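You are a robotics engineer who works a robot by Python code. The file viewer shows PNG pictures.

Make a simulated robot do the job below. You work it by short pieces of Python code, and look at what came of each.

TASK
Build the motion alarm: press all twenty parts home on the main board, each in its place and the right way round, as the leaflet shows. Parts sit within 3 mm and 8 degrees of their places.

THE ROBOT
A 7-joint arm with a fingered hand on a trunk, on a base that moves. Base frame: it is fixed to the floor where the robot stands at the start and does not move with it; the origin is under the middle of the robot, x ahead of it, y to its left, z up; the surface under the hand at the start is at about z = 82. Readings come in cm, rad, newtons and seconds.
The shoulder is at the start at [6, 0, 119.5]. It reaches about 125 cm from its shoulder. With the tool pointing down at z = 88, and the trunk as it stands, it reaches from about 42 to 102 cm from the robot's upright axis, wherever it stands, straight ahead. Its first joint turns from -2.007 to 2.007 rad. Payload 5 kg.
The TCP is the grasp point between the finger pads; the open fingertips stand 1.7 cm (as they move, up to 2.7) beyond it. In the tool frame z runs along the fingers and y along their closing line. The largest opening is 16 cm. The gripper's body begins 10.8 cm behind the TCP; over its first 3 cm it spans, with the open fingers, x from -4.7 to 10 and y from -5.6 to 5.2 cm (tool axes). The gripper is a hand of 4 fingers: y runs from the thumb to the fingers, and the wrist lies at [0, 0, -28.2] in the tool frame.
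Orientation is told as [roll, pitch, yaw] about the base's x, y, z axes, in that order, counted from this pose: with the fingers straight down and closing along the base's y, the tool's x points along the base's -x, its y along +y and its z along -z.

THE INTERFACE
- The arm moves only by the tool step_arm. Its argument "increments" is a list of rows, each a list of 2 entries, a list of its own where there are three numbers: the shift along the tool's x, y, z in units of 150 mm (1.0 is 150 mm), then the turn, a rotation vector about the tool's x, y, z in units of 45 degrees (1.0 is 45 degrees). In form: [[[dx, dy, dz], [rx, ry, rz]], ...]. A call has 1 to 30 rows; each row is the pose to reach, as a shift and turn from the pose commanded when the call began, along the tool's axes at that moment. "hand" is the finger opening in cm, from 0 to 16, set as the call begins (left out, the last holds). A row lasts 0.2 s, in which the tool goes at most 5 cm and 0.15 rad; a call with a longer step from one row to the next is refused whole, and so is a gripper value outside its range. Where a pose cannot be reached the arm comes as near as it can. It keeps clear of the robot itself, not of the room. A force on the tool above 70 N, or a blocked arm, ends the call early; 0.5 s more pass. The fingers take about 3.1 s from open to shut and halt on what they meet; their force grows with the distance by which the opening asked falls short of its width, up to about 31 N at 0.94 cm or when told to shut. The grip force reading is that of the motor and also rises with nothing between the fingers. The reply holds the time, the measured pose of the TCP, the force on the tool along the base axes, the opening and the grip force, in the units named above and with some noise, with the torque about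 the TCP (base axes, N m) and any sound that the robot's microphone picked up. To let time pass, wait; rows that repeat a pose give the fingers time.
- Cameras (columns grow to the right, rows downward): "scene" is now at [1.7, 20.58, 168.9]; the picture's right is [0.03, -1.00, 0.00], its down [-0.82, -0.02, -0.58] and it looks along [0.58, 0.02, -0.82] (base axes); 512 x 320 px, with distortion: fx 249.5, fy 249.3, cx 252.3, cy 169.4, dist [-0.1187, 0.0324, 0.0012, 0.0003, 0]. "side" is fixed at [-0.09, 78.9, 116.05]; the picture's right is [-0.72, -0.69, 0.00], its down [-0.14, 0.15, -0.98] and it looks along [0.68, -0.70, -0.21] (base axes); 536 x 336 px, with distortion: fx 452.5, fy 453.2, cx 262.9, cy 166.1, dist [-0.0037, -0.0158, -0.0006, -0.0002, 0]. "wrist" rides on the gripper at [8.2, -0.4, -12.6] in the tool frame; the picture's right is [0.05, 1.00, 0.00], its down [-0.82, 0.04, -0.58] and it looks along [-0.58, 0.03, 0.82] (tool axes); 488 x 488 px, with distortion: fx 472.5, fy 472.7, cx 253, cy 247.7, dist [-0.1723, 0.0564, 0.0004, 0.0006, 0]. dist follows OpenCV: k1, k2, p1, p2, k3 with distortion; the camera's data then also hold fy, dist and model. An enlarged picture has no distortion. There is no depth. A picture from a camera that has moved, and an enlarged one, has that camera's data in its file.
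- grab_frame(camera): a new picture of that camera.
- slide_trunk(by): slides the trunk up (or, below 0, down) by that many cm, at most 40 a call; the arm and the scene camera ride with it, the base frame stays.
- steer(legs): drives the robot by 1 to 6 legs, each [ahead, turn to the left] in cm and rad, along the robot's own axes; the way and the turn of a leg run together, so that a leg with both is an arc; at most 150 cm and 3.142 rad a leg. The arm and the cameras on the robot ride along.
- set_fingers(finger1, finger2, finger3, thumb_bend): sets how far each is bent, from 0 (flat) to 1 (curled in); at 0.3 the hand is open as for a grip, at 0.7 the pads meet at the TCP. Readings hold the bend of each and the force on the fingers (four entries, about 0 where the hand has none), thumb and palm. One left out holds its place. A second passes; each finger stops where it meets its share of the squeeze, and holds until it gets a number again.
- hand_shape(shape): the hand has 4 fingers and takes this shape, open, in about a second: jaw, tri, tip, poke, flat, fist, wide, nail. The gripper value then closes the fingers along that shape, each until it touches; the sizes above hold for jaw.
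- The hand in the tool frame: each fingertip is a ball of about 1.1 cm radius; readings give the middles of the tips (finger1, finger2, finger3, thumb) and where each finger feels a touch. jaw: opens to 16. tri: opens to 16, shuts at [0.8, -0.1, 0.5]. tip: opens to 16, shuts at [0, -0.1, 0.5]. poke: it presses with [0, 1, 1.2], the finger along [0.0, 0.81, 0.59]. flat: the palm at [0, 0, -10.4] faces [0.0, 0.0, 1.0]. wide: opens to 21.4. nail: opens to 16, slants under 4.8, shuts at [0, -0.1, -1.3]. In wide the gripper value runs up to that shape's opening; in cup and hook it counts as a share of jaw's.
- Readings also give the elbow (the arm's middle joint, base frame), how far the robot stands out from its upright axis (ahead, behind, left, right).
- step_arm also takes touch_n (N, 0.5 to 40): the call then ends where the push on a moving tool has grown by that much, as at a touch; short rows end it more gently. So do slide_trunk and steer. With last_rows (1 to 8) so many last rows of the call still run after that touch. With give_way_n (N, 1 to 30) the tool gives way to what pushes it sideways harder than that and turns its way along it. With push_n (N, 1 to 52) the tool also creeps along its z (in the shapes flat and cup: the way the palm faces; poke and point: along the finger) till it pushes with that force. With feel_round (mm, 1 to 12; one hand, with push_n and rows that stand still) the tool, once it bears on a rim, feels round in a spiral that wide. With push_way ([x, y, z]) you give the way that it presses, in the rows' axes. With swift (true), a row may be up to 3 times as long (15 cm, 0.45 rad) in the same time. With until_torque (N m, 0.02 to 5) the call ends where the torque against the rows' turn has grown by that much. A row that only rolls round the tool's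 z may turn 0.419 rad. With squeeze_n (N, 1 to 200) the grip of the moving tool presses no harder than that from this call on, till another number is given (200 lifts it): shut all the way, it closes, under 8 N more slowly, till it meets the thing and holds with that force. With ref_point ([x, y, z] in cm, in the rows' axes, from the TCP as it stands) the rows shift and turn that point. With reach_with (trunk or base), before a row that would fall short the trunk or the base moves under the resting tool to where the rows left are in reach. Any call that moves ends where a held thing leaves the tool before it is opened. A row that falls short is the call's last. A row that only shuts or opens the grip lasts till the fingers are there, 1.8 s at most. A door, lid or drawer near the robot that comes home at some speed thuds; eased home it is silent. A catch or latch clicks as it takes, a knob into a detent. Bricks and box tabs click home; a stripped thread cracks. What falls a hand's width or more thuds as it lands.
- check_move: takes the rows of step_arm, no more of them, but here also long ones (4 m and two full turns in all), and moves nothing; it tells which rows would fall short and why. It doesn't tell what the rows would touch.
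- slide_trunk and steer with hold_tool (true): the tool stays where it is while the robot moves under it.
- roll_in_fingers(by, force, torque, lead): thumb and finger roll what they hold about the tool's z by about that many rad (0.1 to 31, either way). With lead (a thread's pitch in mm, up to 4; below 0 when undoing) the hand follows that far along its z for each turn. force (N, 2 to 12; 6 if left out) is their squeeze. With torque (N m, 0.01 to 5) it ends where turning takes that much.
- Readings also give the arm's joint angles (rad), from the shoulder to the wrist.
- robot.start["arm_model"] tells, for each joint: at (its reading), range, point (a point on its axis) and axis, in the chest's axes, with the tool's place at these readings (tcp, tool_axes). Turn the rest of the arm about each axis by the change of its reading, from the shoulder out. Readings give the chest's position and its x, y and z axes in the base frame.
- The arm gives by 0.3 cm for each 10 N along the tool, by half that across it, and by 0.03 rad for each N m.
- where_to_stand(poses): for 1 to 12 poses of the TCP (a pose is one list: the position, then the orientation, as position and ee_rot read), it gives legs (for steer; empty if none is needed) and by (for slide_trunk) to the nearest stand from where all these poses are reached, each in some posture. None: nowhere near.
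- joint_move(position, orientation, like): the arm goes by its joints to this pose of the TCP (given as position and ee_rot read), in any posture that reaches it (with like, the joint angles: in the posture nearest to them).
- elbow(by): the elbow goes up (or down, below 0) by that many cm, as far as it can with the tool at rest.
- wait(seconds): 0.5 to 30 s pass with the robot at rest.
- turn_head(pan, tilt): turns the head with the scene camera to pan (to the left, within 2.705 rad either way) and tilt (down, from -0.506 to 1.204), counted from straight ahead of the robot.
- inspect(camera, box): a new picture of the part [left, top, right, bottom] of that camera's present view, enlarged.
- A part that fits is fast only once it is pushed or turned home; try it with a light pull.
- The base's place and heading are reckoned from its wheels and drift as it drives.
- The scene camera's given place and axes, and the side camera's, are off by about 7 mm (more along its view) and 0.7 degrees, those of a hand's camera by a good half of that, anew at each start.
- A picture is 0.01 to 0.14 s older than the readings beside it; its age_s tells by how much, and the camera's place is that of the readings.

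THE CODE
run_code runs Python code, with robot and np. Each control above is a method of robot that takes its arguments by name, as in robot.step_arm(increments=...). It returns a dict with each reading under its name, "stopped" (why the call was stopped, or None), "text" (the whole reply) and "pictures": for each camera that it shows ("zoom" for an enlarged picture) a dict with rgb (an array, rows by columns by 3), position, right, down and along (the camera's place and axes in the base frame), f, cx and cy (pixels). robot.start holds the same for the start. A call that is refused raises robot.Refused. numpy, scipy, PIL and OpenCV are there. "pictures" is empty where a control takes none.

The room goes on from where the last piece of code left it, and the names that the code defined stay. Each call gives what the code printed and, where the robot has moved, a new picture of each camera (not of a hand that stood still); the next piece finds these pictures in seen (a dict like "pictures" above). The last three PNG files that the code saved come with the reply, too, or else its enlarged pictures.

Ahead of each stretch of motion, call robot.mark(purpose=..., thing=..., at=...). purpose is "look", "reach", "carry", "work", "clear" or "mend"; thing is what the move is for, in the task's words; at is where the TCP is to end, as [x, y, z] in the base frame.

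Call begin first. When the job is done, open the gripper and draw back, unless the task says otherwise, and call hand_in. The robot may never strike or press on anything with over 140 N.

Request:
begin()

```text
The code runs in /workdir/runs/start0.
clock: 0.0
position: [67.81, 28.77, 114.45]
ee_rot: [-0.001, 0.0, -0.001]
ft_force: [0.1, -0.6, 0.0]
ft_torque: [0.0, 0.04, 0.01]
gripper_width: 15.98
grasp_force: 0.1
shape: jaw
bend: [0.3, 0.3, 0.3, 0.3]
finger forces: [0.0, 0.0, 0.0, 0.0, 0.0, 0.1]
fingertips: [[3.01, 9.01, 0.8], [-0.06, 9.05, 0.7], [-2.99, 9.04, 0.7], [-0.09, -9.25, 0.4]]
joint angles: [-0.117, 0.497, 0.435, 1.637, -0.232, 1.059, -0.951]
elbow: [32.91, 4.99, 161.44]
trunk travel left (down, up): [-55.0, 44.0]
robot x, y, heading: [0.49, -0.13, 0.004]
stands out: [74.4, 31.0, 38.9, 35.0]
chest position: [0.01, 0.02, 119.53]
chest axes: [[1.0, 0.0, -0.0001], [0.0, 1.0, -0.0002], [0.0001, 0.0002, 1.0]]
head pan, tilt: [0.03, 0.958]
at 0 s; pictures: scene, wrist, side
```

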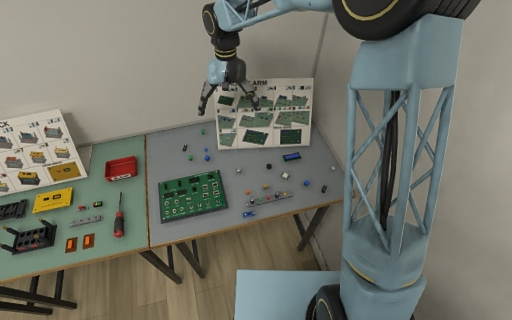

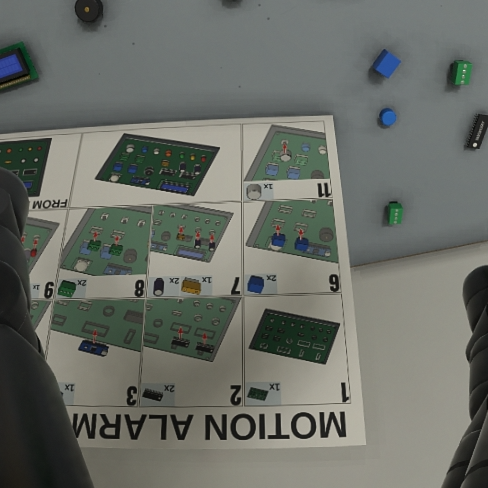

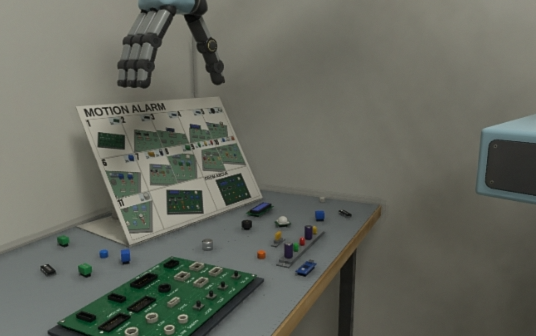

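```python
import os
print(os.getcwd())
print(robot.start.keys())
for k,v in robot.start['pictures'].items():
    print(k, {a:b for a,b in v.items() if a!='rgb'})
print(robot.start['arm_model'])
r=robot.inspect(camera='scene', box=[205,70,325,155])
print(r['text'])
r=robot.inspect(camera='scene', box=[150,160,240,230])
r=robot.inspect(camera='scene', box=[225,140,345,225])
```

```text
/workdir/runs/start0
dict_keys(['stopped', 'text', 'clock', 'position', 'ee_rot', 'ft_force', 'ft_torque', 'gripper_width', 'grasp_force', 'shape', 'bend', 'finger forces', 'fingertips', 'joint angles', 'elbow', 'trunk travel left (down, up)', 'robot x, y, heading', 'stands out', 'chest position', 'chest axes', 'head pan, tilt', 'pictures', 'arm_model'])
scene {'position': array([  1.7 ,  20.58, 168.9 ]), 'right': array([ 2.980e-02, -9.996e-01,  2.000e-04]), 'down': array([-0.8175, -0.0245, -0.5754]), 'along': array([ 0.5751,  0.017 , -0.8179]), 'f': 249.5, 'cx': 252.3, 'cy': 169.4, 'fy': 249.3, 'dist': array([-0.1187,  0.0324,  0.0012,  0.0003,  0.    ]), 'model': 'radial', 'age_s': 0.031}
wrist {'position': array([ 59.48,  28.28, 126.83]), 'right': array([-0.0523,  0.9987,  0.0013]), 'down': array([0.8157, 0.042 , 0.5769]), 'along': array([ 0.5761,  0.0312, -0.8168]), 'f': 472.5, 'cx': 253.0, 'cy': 247.7, 'fy': 472.7, 'dist': array([-0.1723,  0.0564,  0.0004,  0.0006,  0.    ]), 'model': 'radial', 'age_s': 0.039}
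side {'position': array([-9.0000e-02,  7.8900e+01,  1.1605e+02]), 'right': array([-0.7202, -0.6937,  0.    ]), 'down': array([-0.1432,  0.1486, -0.9785]), 'along': array([ 0.6788, -0.7047, -0.2064]), 'f': 452.5, 'cx': 262.9, 'cy': 166.1, 'fy': 453.2, 'dist': array([-0.0037, -0.0158, -0.0006, -0.0002,  0.    ]), 'model': 'radial', 'age_s': 0.018}
{'at': [-0.11606, 0.49742, 0.43511, 1.63677, -0.2323, 1.05889, -0.9519], 'range': [[-1.95477, 1.95477], [-0.31416, 2.70526], [-2.56563, 2.56563], [0.03491, 2.56563], [-2.86234, 2.86234], [-2.00713, 2.00713], [-3.00197, 3.00197]], 'point': [[5.99, -0.02, -9.99], [5.99, -0.02, 0.01], [13.09, 0.81, 13.17], [32.86, 4.94, 42.01], [45.58, 12.79, 38.45], [67.82, 28.65, 23.11], [67.82, 28.66, 16.11]], 'axis': [[0.0001, 0.0002, -1.0], [-0.1158, 0.9933, 0.0001], [0.4739, 0.0551, 0.8788], [-0.4729, 0.8578, 0.2012], [0.7099, 0.5062, -0.4897], [-0.5804, 0.8143, 0.0004], [-0.0001, 0.0005, -1.0]], 'slides': [False, False, False, False, False, False, False], 'tcp': [67.82, 28.67, -5.06], 'tool_axes': [[-1.0, -0.0003, 0.0001], [-0.0003, 1.0, 0.0005], [-0.0001, 0.0005, -1.0]]}
3.63 times; it has an f, cx and cy of its own
at 0 s; pictures: 002_zoom.png, 003_zoom.png, 004_zoom.png
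```

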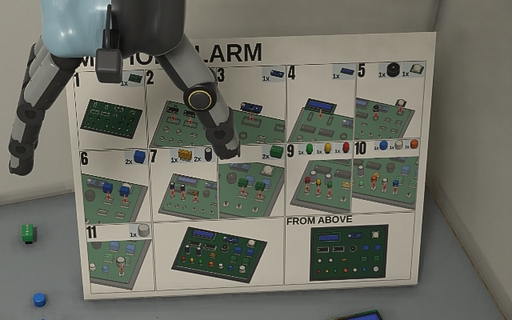

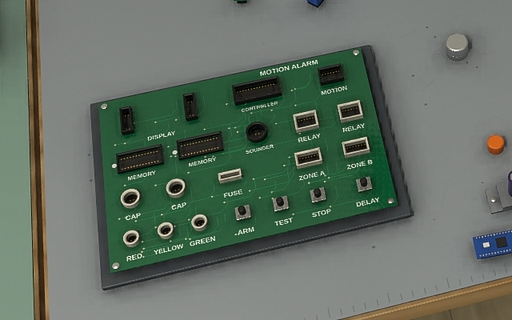

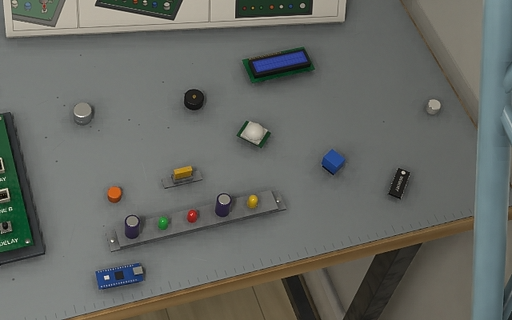

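```python
import cv2
from PIL import Image
def zoom(cam, box):
    r=robot.inspect(camera=cam, box=[float(b) for b in box])
    return r['pictures']['zoom']
def save(img,name,scale=1):
    if scale!=1: img=cv2.resize(img,None,fx=scale,fy=scale,interpolation=cv2.INTER_CUBIC)
    Image.fromarray(np.ascontiguousarray(img)).save(name)
def zc(cam,u,v,k=6):
    W,H={'scene':(512,320),'wrist':(488,488),'side':(536,336)}[cam]
    w,h=W/k,H/k
    l=min(max(u-w/2,0),W-w); t=min(max(v-h/2,0),H-h)
    return zoom(cam,[l,t,l+w,t+h])
z=zc('wrist',295,350,4)
print({a:b for a,b in z.items() if a!='rgb'}, z['rgb'].shape)
def rot180(a): return a[::-1,::-1]
ims=[rot180(zc('wrist',u,v,4.2)['rgb']) for u,v in [(295,350),(192,350),(95,352),(292,248),(195,250),(103,252)]]
save(np.vstack([np.hstack(ims[:3]),np.hstack(ims[3:])]),'a.png')
ims=[rot180(zc('wrist',u,v,k)['rgb']) for u,v,k in [(287,162,5),(158,165,3.3),(40,168,5)]]
save(np.hstack(ims),'b.png')
```

```text
{'position': array([ 59.48,  28.28, 126.83]), 'right': array([-0.0523,  0.9987,  0.0013]), 'down': array([0.8157, 0.042 , 0.5769]), 'along': array([ 0.5761,  0.0312, -0.8168]), 'f': 1821.5, 'cx': 77.2, 'cy': -159.3, 'age_s': 0.039} (488, 488, 3)
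at 0 s; pictures: a.png, b.png
```

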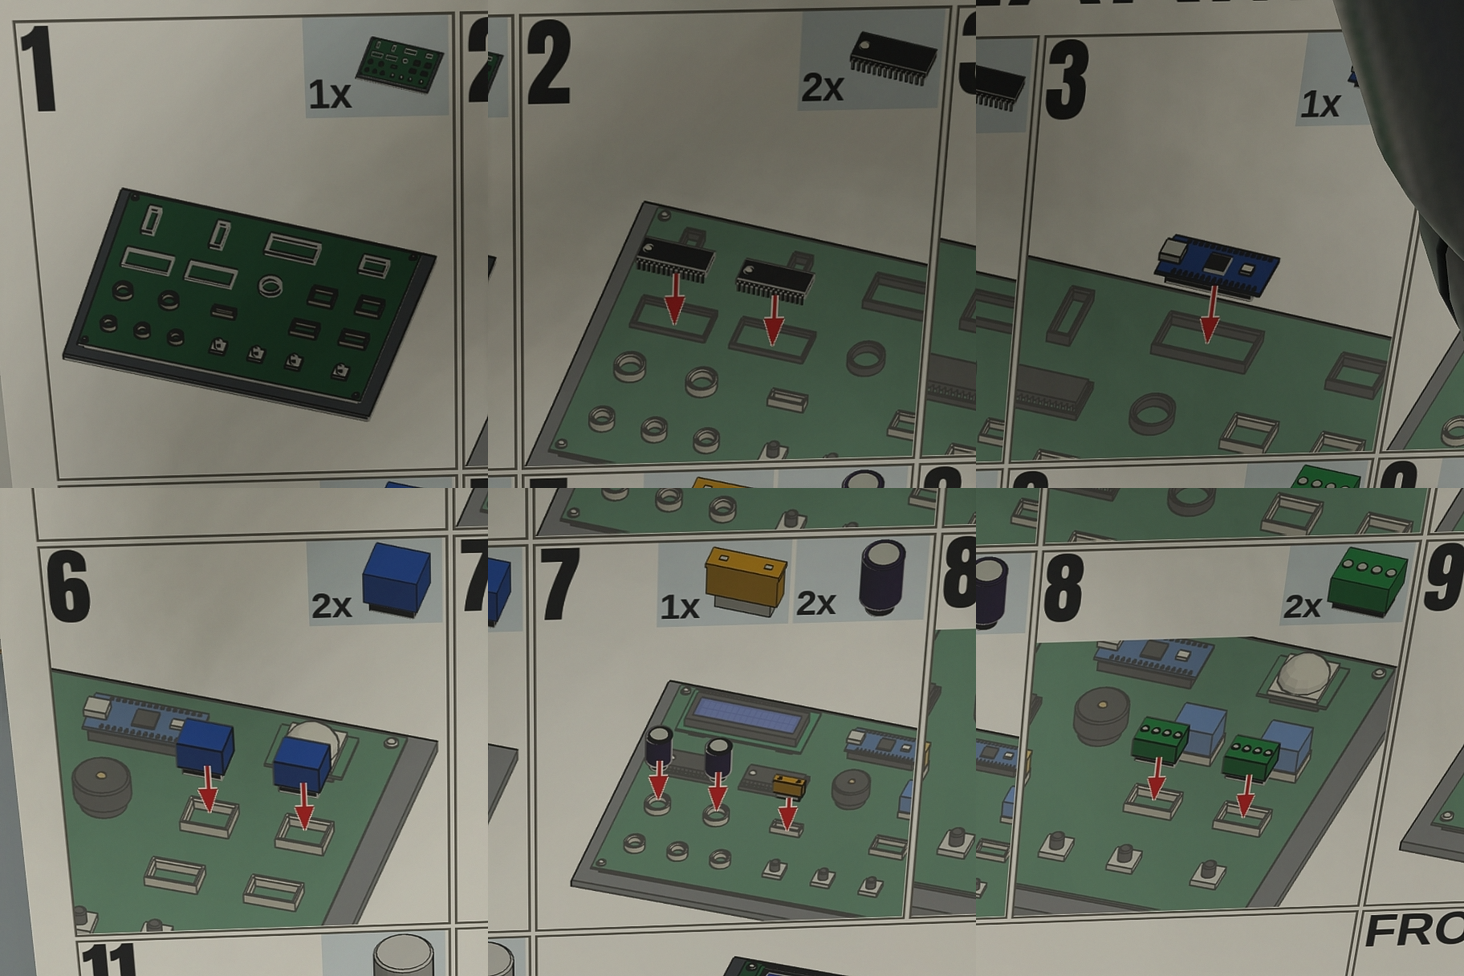

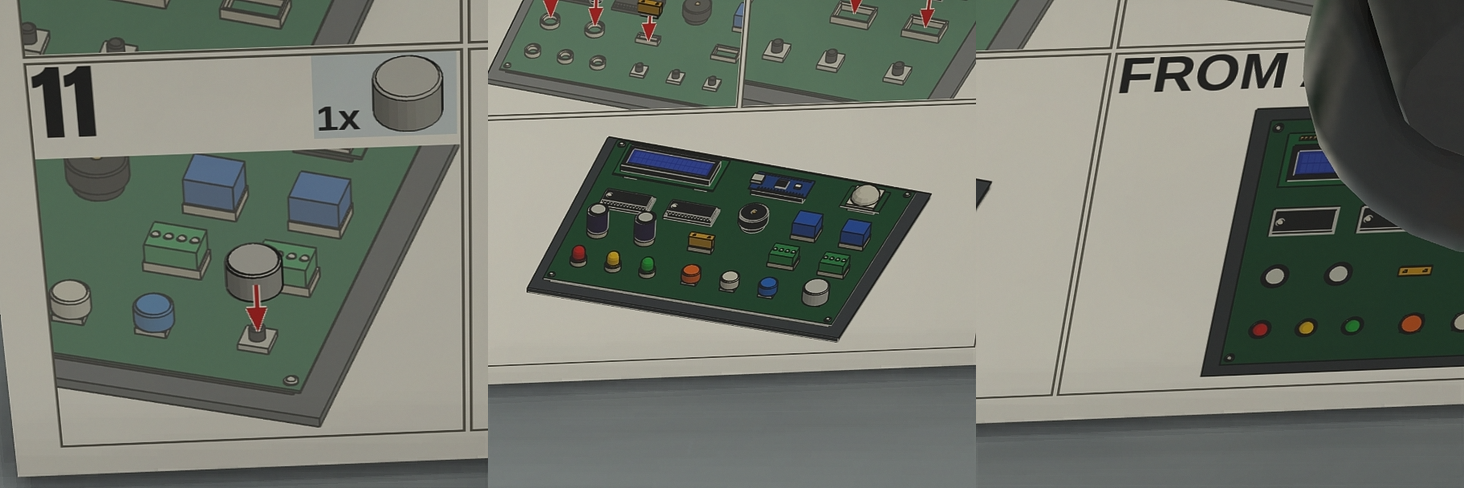

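```python
def big(cam,u,v,k=6,s=2):
    z=zc(cam,u,v,k); return cv2.resize(z['rgb'],None,fx=s,fy=s,interpolation=cv2.INTER_CUBIC)
save(big('scene',285,100,6,3),'a.png')
save(big('scene',275,128,6,3),'b.png')
save(np.vstack([np.hstack([big('side',200,128,6,1.4),big('side',220,158,6,1.4)]),np.hstack([big('side',230,188,6,1.4),big('side',180,200,6,1.4)])]),'c.png')
```

```text
at 0 s; pictures: a.png, b.png, c.png
```

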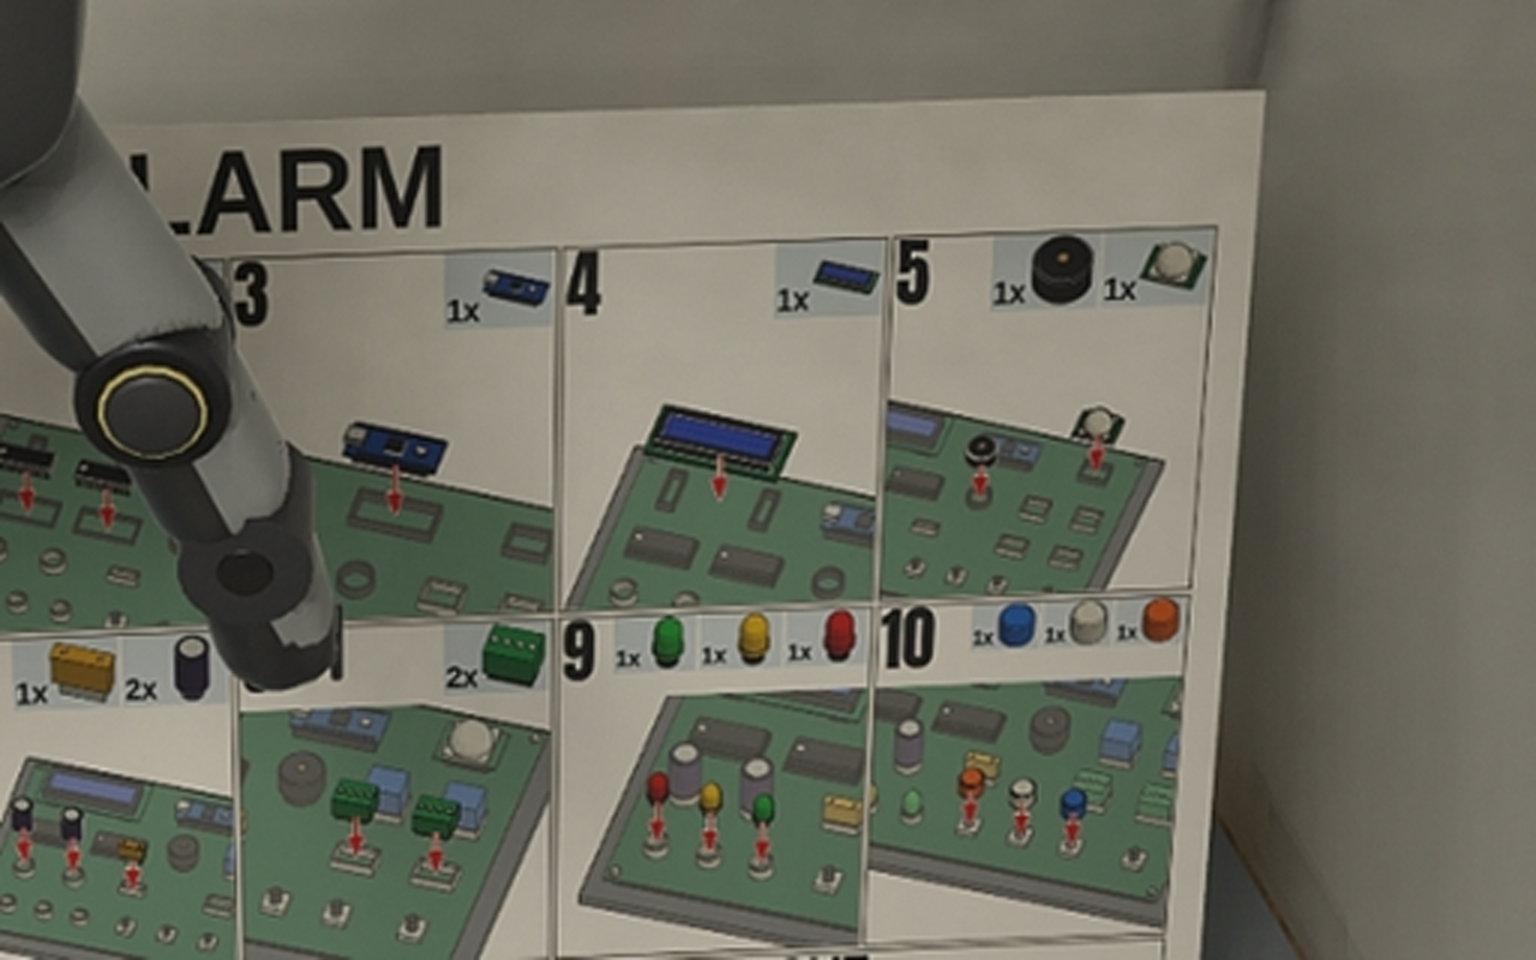

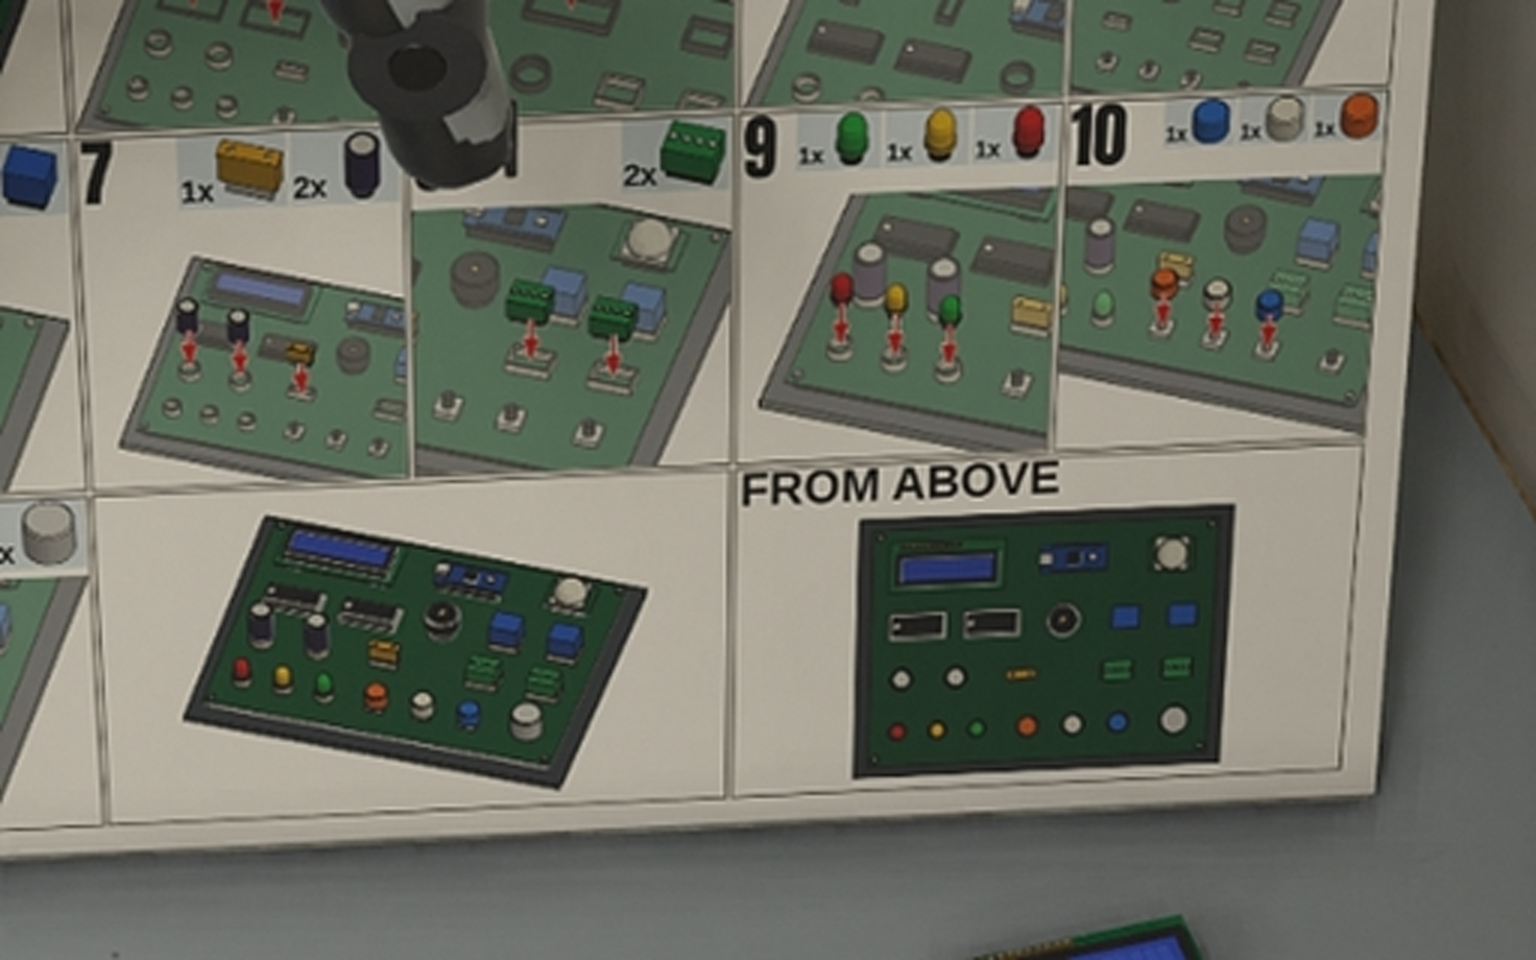

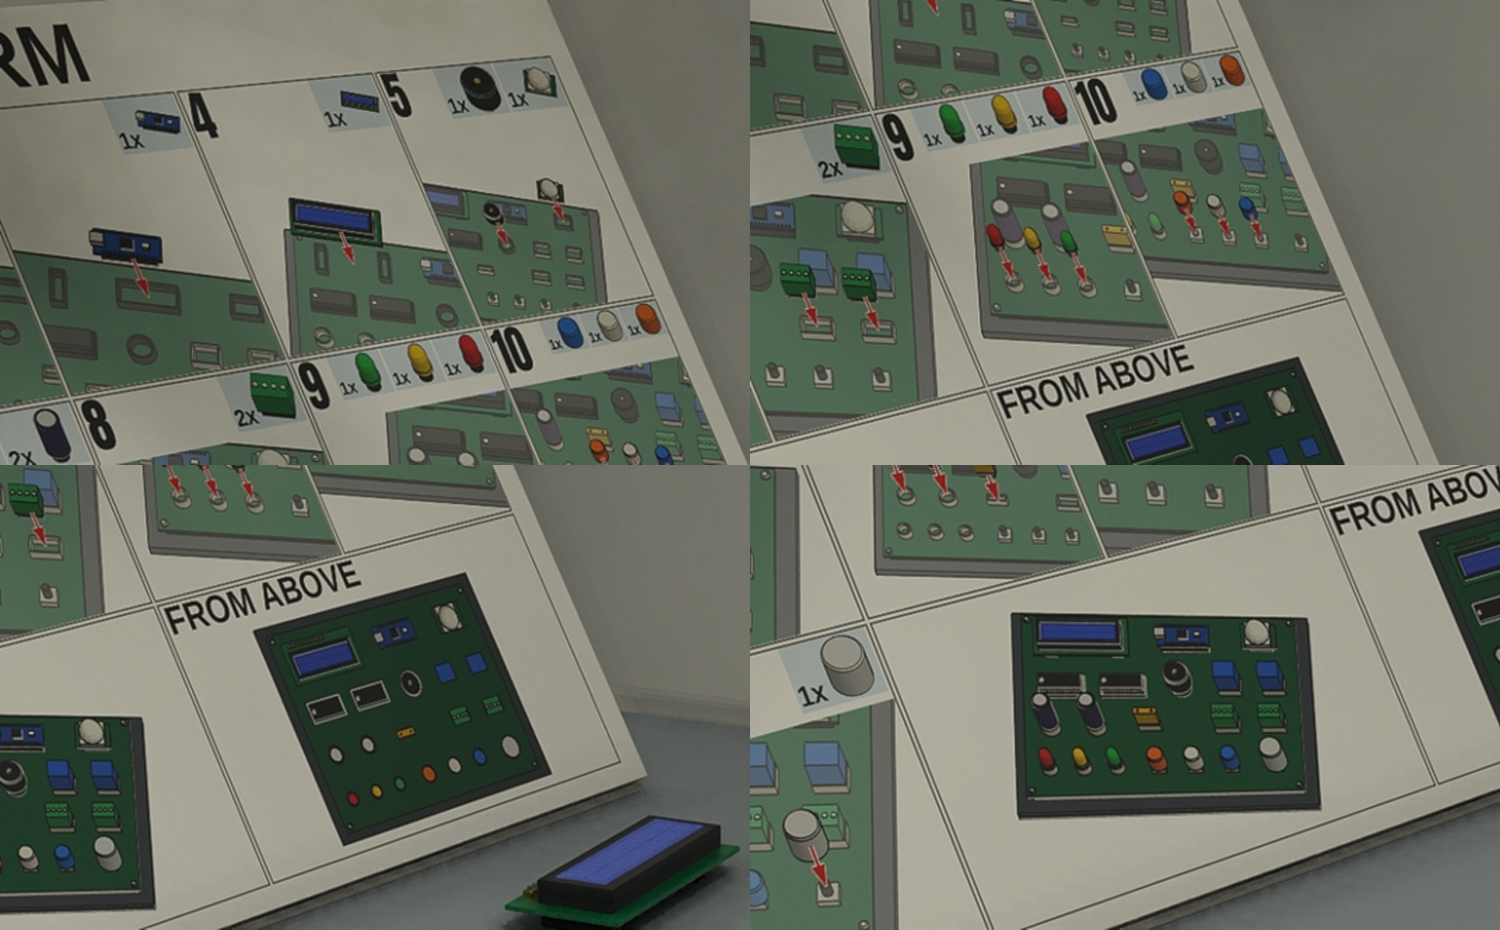

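```python
save(big('scene',194,196,6,3),'a.png')
save(np.vstack([np.hstack([big('scene',205,152,6,1.5),big('scene',295,168,6,1.5)]),np.hstack([big('scene',265,196,6,1.5),big('scene',305,185,6,1.5)])]),'b.png')
save(np.vstack([np.hstack([big('side',80,258,5,1.4),big('side',275,222,6,1.4)]),np.hstack([big('side',290,255,6,1.4),big('side',320,212,6,1.4)])]),'c.png')
```

```text
at 0 s; pictures: a.png, b.png, c.png
```

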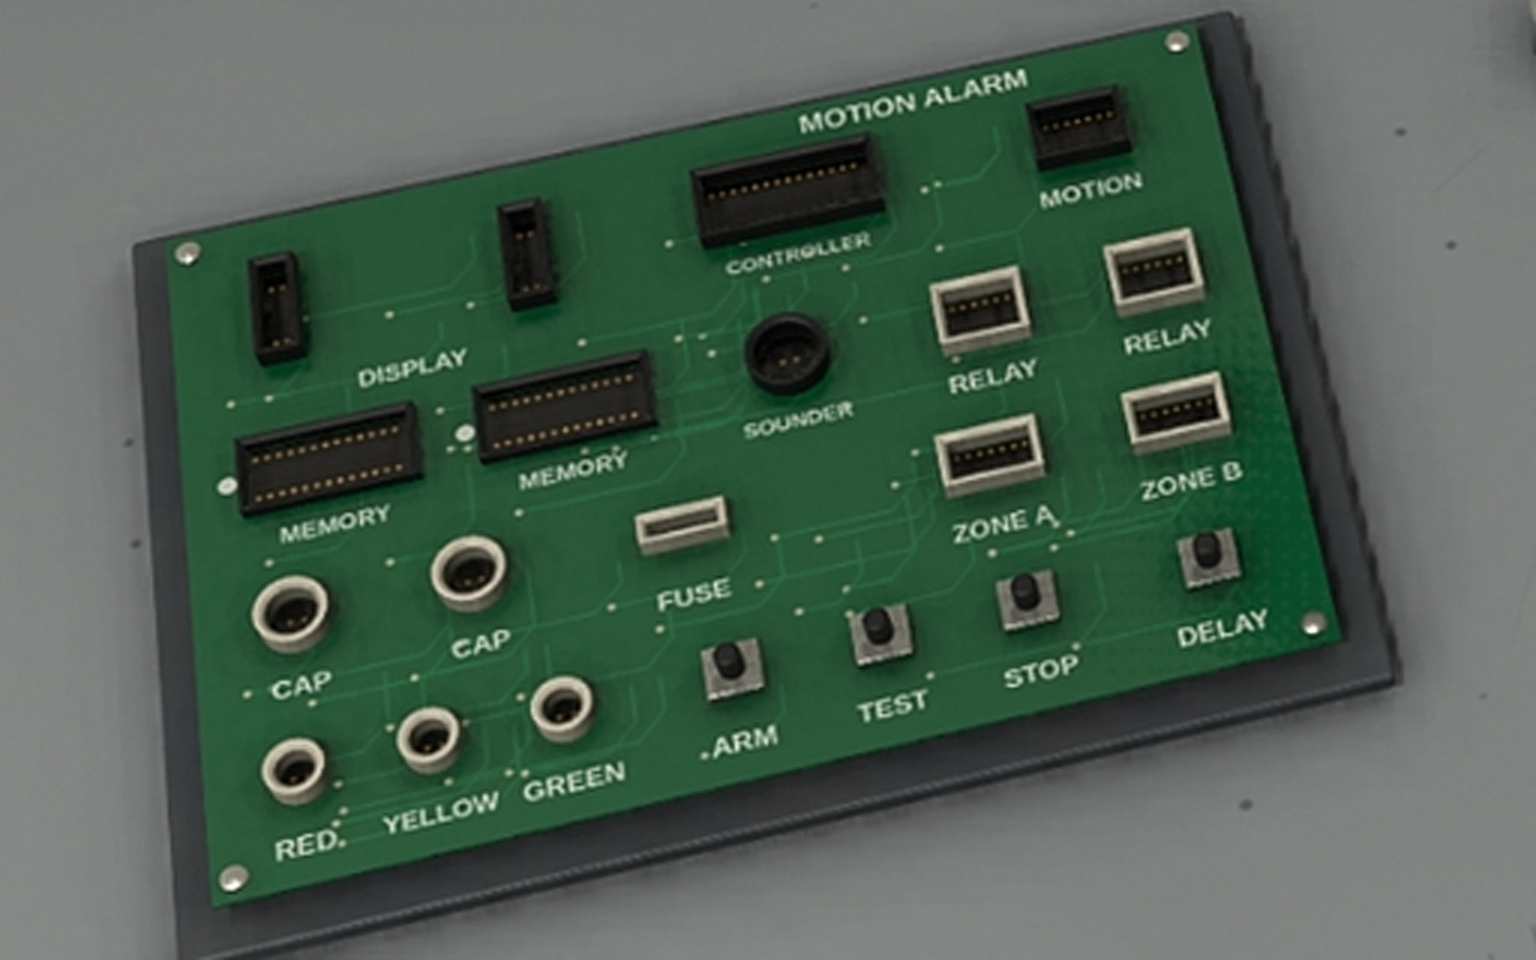

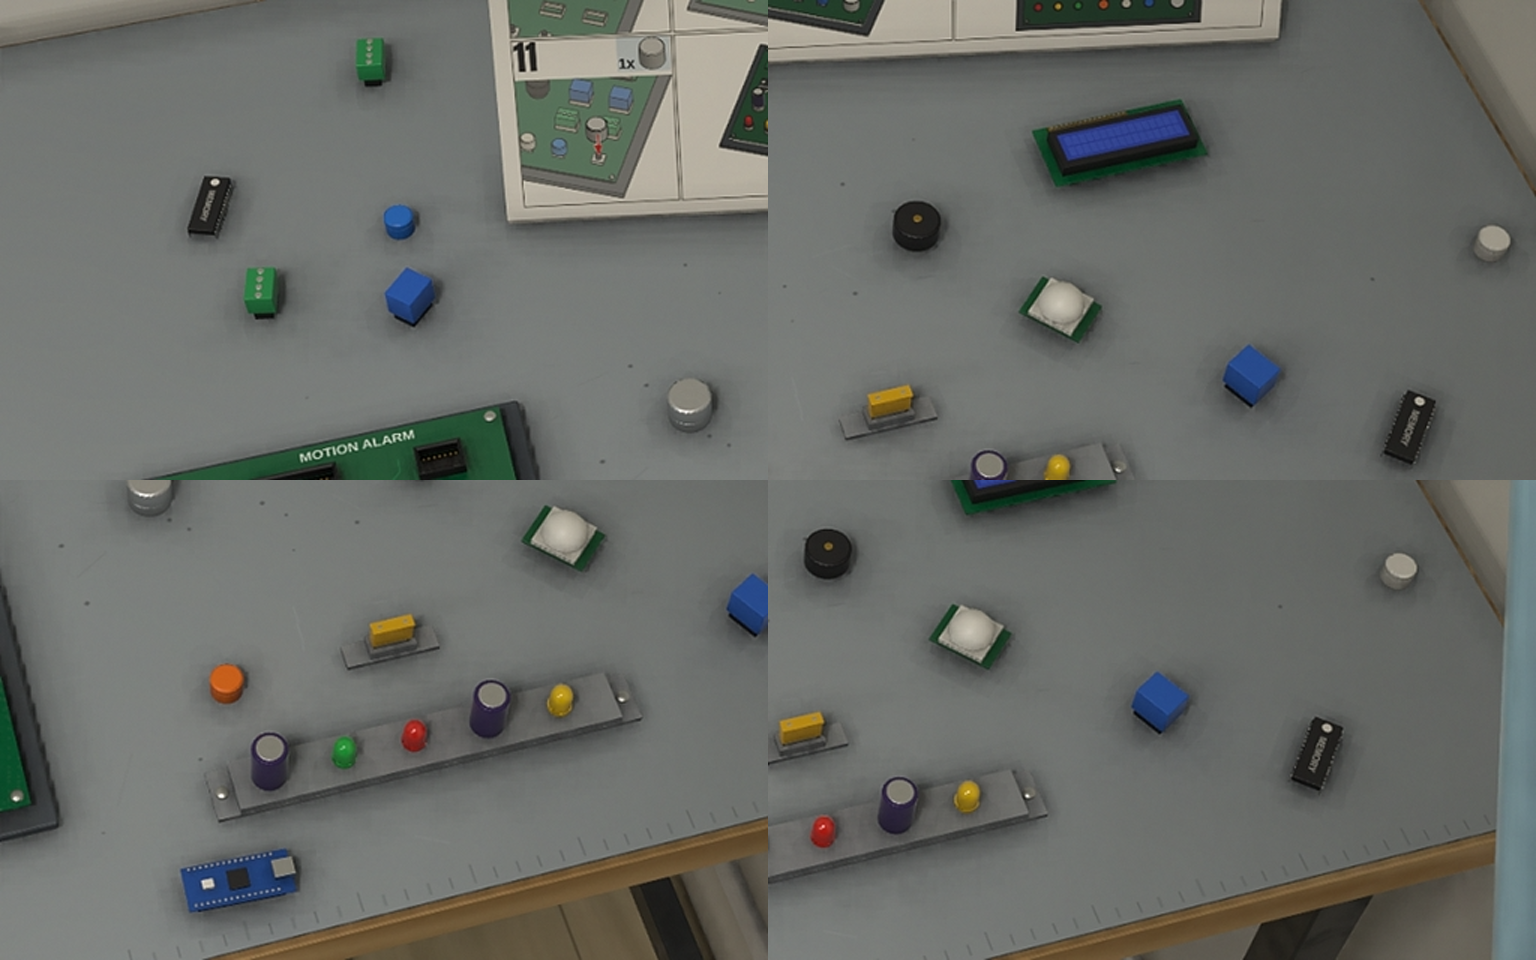

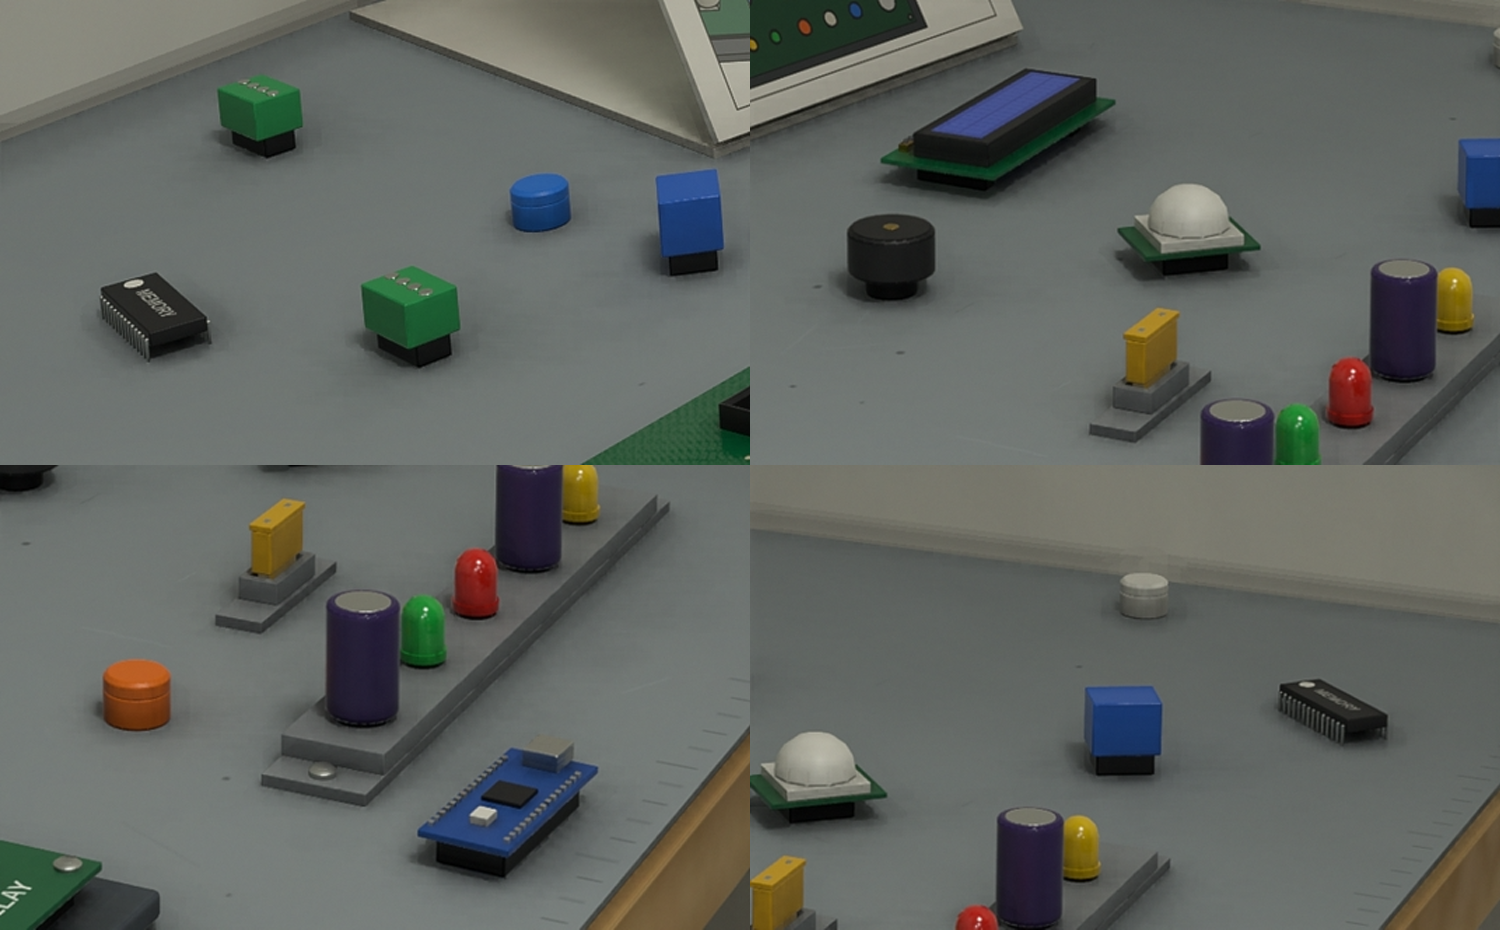

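```python
lib = r'''
import numpy as np, cv2, time, pickle
from PIL import Image
from scipy.spatial.transform import Rotation as Rot
from scipy.optimize import least_squares
SZ={'scene':(512,320),'wrist':(488,488),'side':(536,336)}
def camR(p): return np.array([p['right'],p['down'],p['along']],float)
def orth(R):
    u,s,vt=np.linalg.svd(R); return u@vt
def proj(p,X):
    X=np.asarray(X,float); c=(X-p['position'])@camR(p).T
    x=c[...,0]/c[...,2]; y=c[...,1]/c[...,2]
    if 'dist' in p:
        k1,k2,p1,p2,k3=p['dist']; r2=x*x+y*y; g=1+k1*r2+k2*r2*r2+k3*r2**3
        x,y=x*g+2*p1*x*y+p2*(r2+2*x*x), y*g+p1*(r2+2*y*y)+2*p2*x*y
    return np.stack([p['f']*x+p['cx'],p.get('fy',p['f'])*y+p['cy']],-1)
def nrm(p,uv):
    uv=np.asarray(uv,float)
    x=(uv[...,0]-p['cx'])/p['f']; y=(uv[...,1]-p['cy'])/p.get('fy',p['f'])
    if 'dist' in p:
        k1,k2,p1,p2,k3=p['dist']; x0,y0=x.copy(),y.copy()
        for _ in range(20):
            r2=x*x+y*y; g=1+k1*r2+k2*r2*r2+k3*r2**3
            x,y=(x0-2*p1*x*y-p2*(r2+2*x*x))/g,(y0-p1*(r2+2*y*y)-2*p2*x*y)/g
    return np.stack([x,y,np.ones_like(x)],-1)
def ray(p,uv):
    d=nrm(p,uv)@camR(p); return d/np.linalg.norm(d,axis=-1,keepdims=True)
def onz(p,uv,z):
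    d=ray(p,uv); t=(z-p['position'][2])/d[...,2]
    return p['position']+d*t[...,None]
def tri(obs):
    A=np.zeros((3,3)); b=np.zeros(3)
    for p,uv in obs:
        d=ray(p,uv); M=np.eye(3)-np.outer(d,d); A+=M; b+=M@p['position']
    X=np.linalg.solve(A,b)
    return X,[float(np.linalg.norm(np.cross(X-p['position'],ray(p,uv)))) for p,uv in obs]
'''
open('lib1.py','w').write(lib); exec(lib)
def hires(cam,box=None,k=6,f=None):
    """composite of 6x tiles into one pinhole picture"""
    W,H=SZ[cam]
    if box is None: box=[0,0,W,H]
    w,h=W/k,H/k
    nx=int(np.ceil((box[2]-box[0]-w)/(w*0.86)-1e-6))+1 if box[2]-box[0]>w else 1
    ny=int(np.ceil((box[3]-box[1]-h)/(h*0.86)-1e-6))+1 if box[3]-box[1]>h else 1
    us=np.linspace(box[0]+w/2,box[2]-w/2,nx) if nx>1 else [(box[0]+box[2])/2]
    vs=np.linspace(box[1]+h/2,box[3]-h/2,ny) if ny>1 else [(box[1]+box[3])/2]
    tiles=[zc(cam,u,v,k) for v in vs for u in us]
    if f is None: f=max(t['f'] for t in tiles)
    ext=np.array([[(-t['cx'])/t['f'],(-t['cy'])/t['f'],(W-1-t['cx'])/t['f'],(H-1-t['cy'])/t['f']] for t in tiles])
    x0,y0=ext[:,0].min(),ext[:,1].min(); x1,y1=ext[:,2].max(),ext[:,3].max()
    OW,OH=int((x1-x0)*f)+1,int((y1-y0)*f)+1
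    acc=np.zeros((OH,OW,3),np.float32); ws=np.zeros((OH,OW),np.float32)
    wt=np.minimum.outer(np.minimum(np.arange(H)+.5,H-.5-np.arange(H)),np.minimum(np.arange(W)+.5,W-.5-np.arange(W))).astype(np.float32)
    for t in tiles:
        s=f/t['f']; M=np.array([[s,0,-t['cx']*s-x0*f],[0,s,-t['cy']*s-y0*f]])
        a=cv2.warpAffine(t['rgb'].astype(np.float32),M,(OW,OH),flags=cv2.INTER_CUBIC,borderMode=cv2.BORDER_REPLICATE)
        w_=cv2.warpAffine(wt,M,(OW,OH))
        acc+=a*w_[...,None]; ws+=w_
    img=np.clip(acc/np.maximum(ws,1e-6)[...,None],0,255).astype(np.uint8)
    o={k_:np.mean([t[k_] for t in tiles],0) for k_ in ['position','right','down','along']}
    o.update(rgb=img,f=f,cx=-x0*f,cy=-y0*f,cam=cam,spread=np.ptp([t['position'] for t in tiles],axis=0))
    return o
def ortho(p,x0,x1,y0,y1,z,s):
    """top view: up = +x, left = +y; s px per cm"""
    xs=x1-(np.arange(int((x1-x0)*s)))/s; ys=y1-(np.arange(int((y1-y0)*s)))/s
    X,Y=np.meshgrid(xs,ys,indexing='ij')
    uv=proj(p,np.stack([X,Y,np.full_like(X,z)],-1)).astype(np.float32)
    return cv2.remap(p['rgb'],uv[...,0],uv[...,1],cv2.INTER_CUBIC)
S0=hires('scene',[140,70,350,255]); D0=hires('side',[20,90,390,336]); W0=hires('wrist',[0,0,488,460])
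print(S0['rgb'].shape,D0['rgb'].shape,W0['rgb'].shape,S0['spread'],W0['spread'],S0['f'],W0['f'],D0['f'])
o=ortho(S0,30,95,-25,65,82,17)
for x in range(30,96,10):
    cv2.line(o,(0,(95-x)*17),(2000,(95-x)*17),(255,255,0),1); cv2.putText(o,str(x),(2,(95-x)*17-3),0,0.6,(255,255,0),2)
for y in range(-20,66,10):
    cv2.line(o,((65-y)*17,0),((65-y)*17,2000),(255,255,0),1); cv2.putText(o,str(y),((65-y)*17+2,20),0,0.6,(255,255,0),2)
save(o,'a.png')
save(D0['rgb'],'b.png',0.7)
```

```text
(1148, 1315, 3) (1469, 2213, 3) (3014, 3199, 3) [0. 0. 0.] [0. 0. 0.] 1485.0 2819.7 2687.3
at 0 s; pictures: a.png, b.png
```

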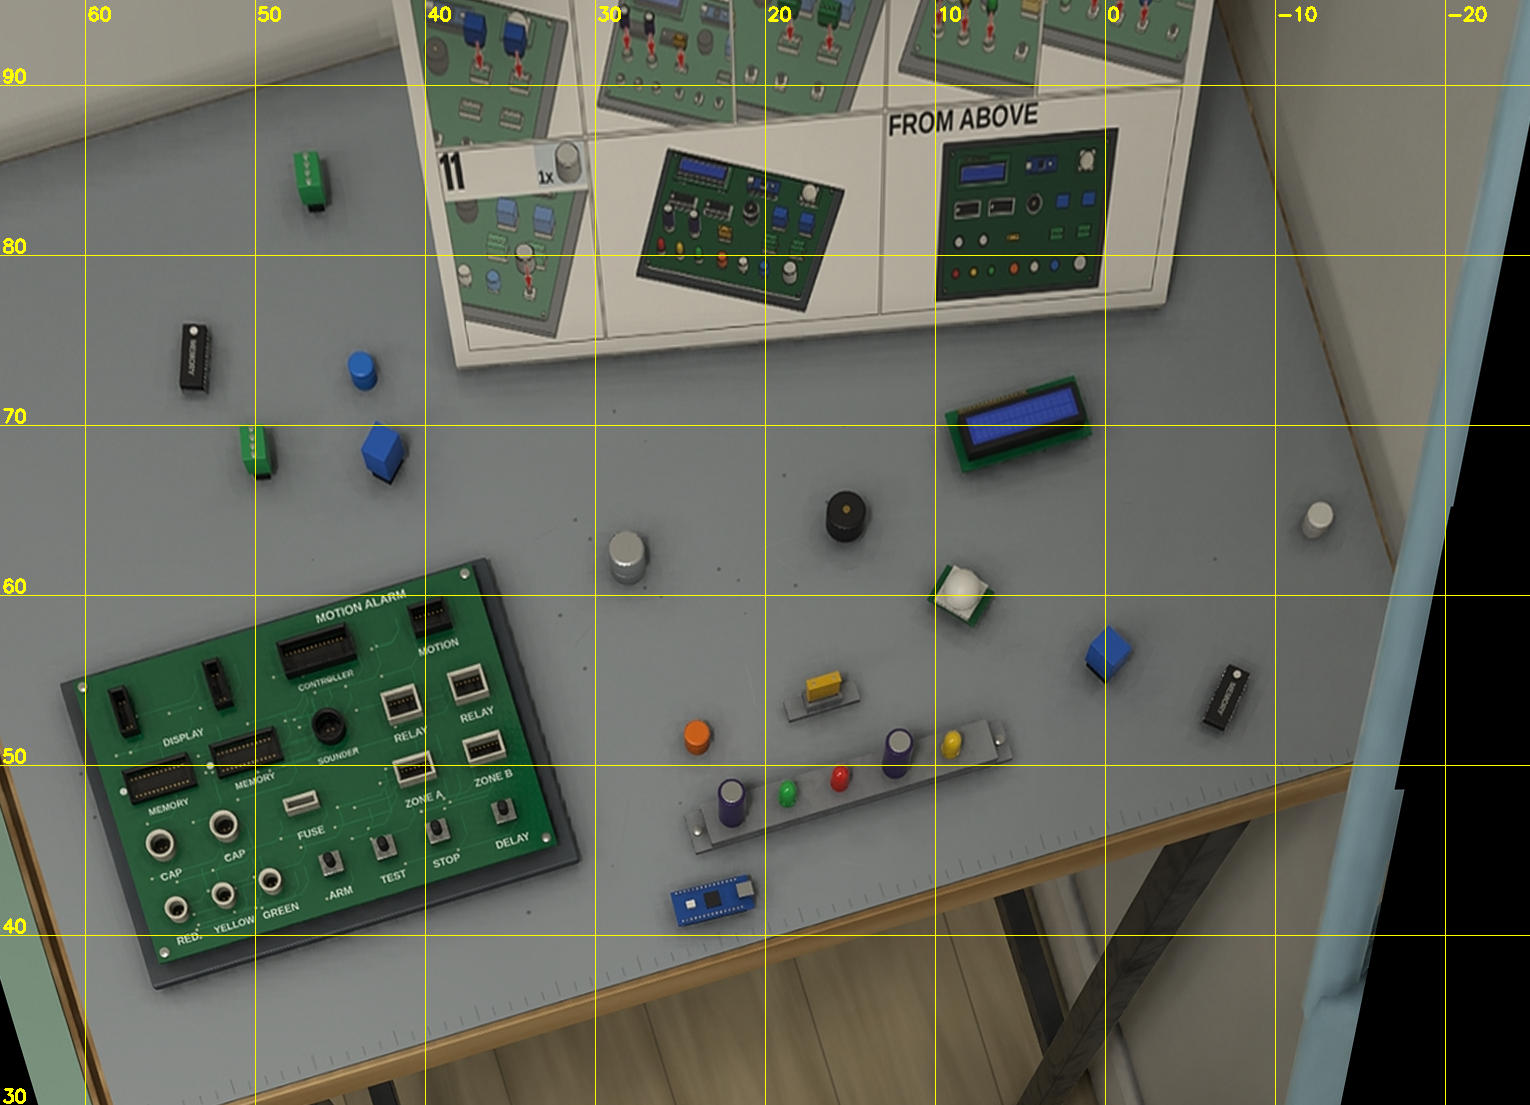

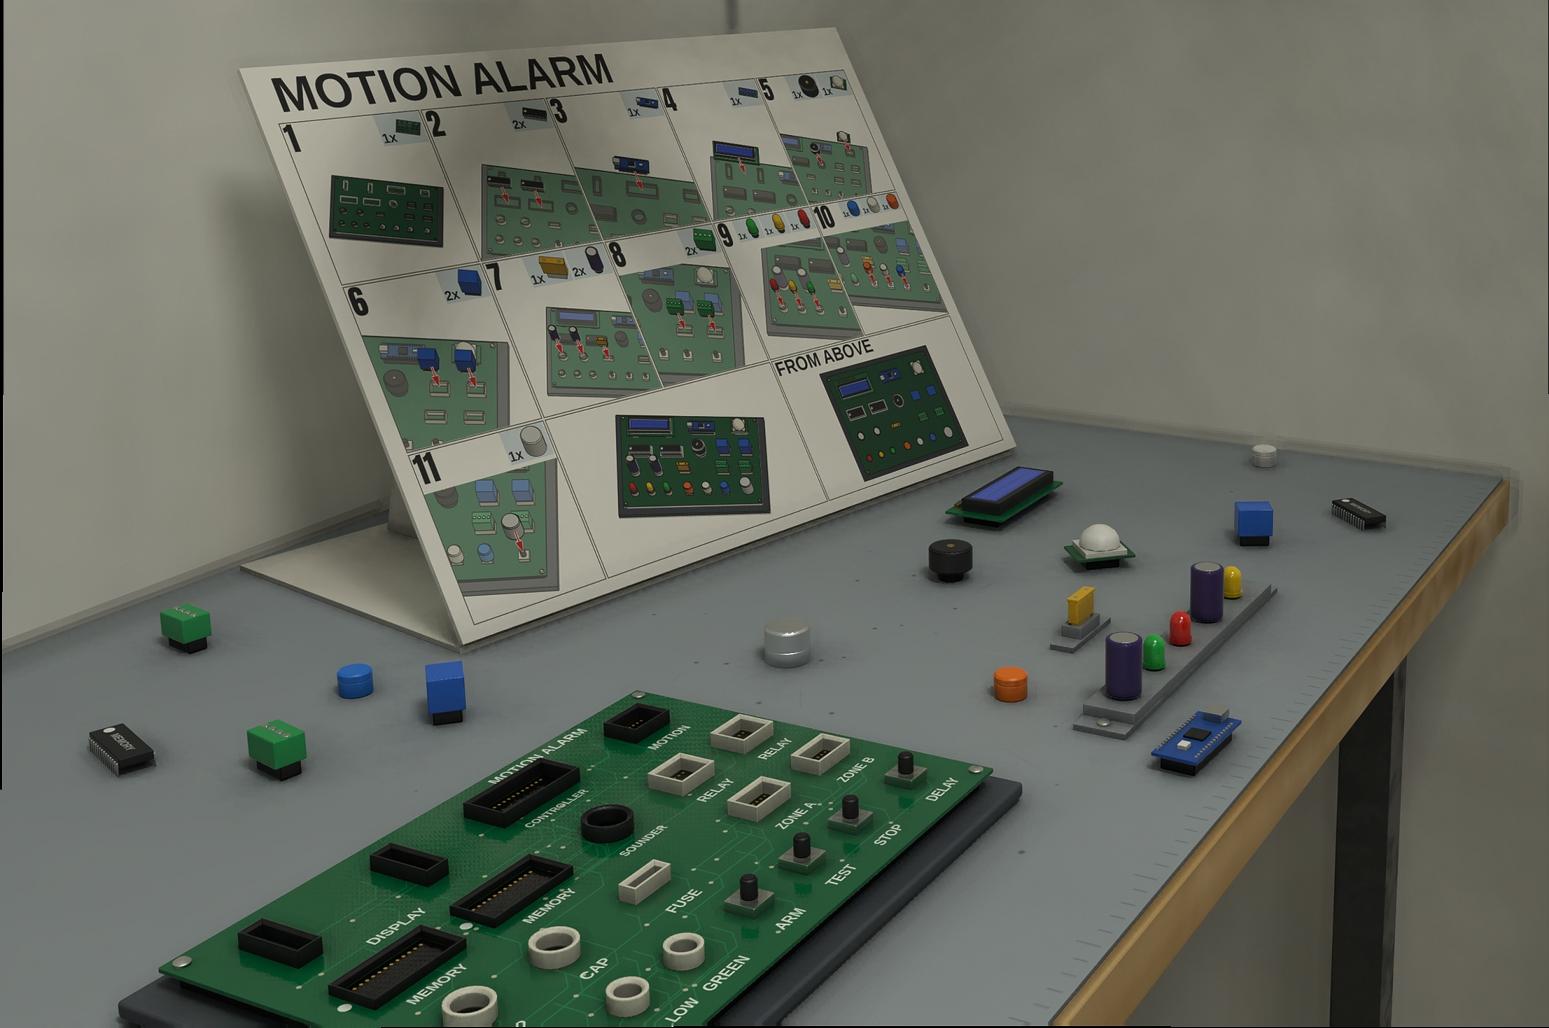

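```python
P0=robot.start['pictures']
TL,e=tri([(P0['wrist'],[367,445]),(P0['side'],[77.5,106.5])]); print(TL,e)
BL,e=tri([(P0['wrist'],[333,116]),(P0['side'],[130.5,243.5]),(P0['scene'],[218.5,149.5])]); print(BL,e)
BR,e=tri([(P0['side'],[263,197]),(P0['scene'],[309,146])]); print(BR,e)
TR,e=tri([(P0['side'],[220,97]),(P0['scene'],[313.5,78])]); print(TR,e)
def plane_view(p,O,a,b,ra,rb,s):
    """columns along a (ra range), rows along b (rb range)"""
    A=ra[0]+np.arange(int((ra[1]-ra[0])*s))/s; B=rb[0]+np.arange(int((rb[1]-rb[0])*s))/s
    X=O+A[None,:,None]*a+B[:,None,None]*b
    uv=proj(p,X).astype(np.float32)
    dep=(X-p['position'])@p['along']
    uv[dep<1]=-100
    img=p['rgb']
    c=X[len(B)//2,len(A)//2]; mag=p['f']/np.linalg.norm(c-p['position'])/s
    if mag>1.5: img=cv2.GaussianBlur(img,(0,0),0.4*mag)
    return cv2.remap(img,uv[...,0],uv[...,1],cv2.INTER_CUBIC)
la=(BR-BL); la/=np.linalg.norm(la); lb=BL-TL; lb-=la*(lb@la); LH=np.linalg.norm(lb); lb/=LH
print(la,lb,LH,np.linalg.norm(BR-BL))
LO=BL-lb*LH
vs=[plane_view(p,LO,la,lb,(-1,43),(-1,31),17) for p in (S0,D0,W0)]
save(np.vstack([np.hstack(vs[:2]),np.hstack([vs[2],vs[2]*0])]),'a.png')
g=robot.grab_frame(camera='wrist'); print(g['text'], g.keys())
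```

```text
[ 90.08803028  38.55727906 108.51675953] [0.5913641564927266, 0.5913641564926994]
[73.95202489 37.53476564 83.16319765] [0.8671268655826039, 0.9161686411900188, 1.2533891475721763]
[76.62709039 -2.32510343 83.76390871] [1.2374309434802577, 1.2374309434802528]
[ 92.30479533  -1.61967404 108.56246707] [0.9605951798406493, 0.960595179840608]
[ 0.06695355 -0.99764281  0.01503505] [-0.53568528 -0.04865549 -0.84301479] 30.066998924187704 39.95404849932849
taken dict_keys(['stopped', 'text', 'taken', 'pictures'])
at 0 s; pictures: a.png
```

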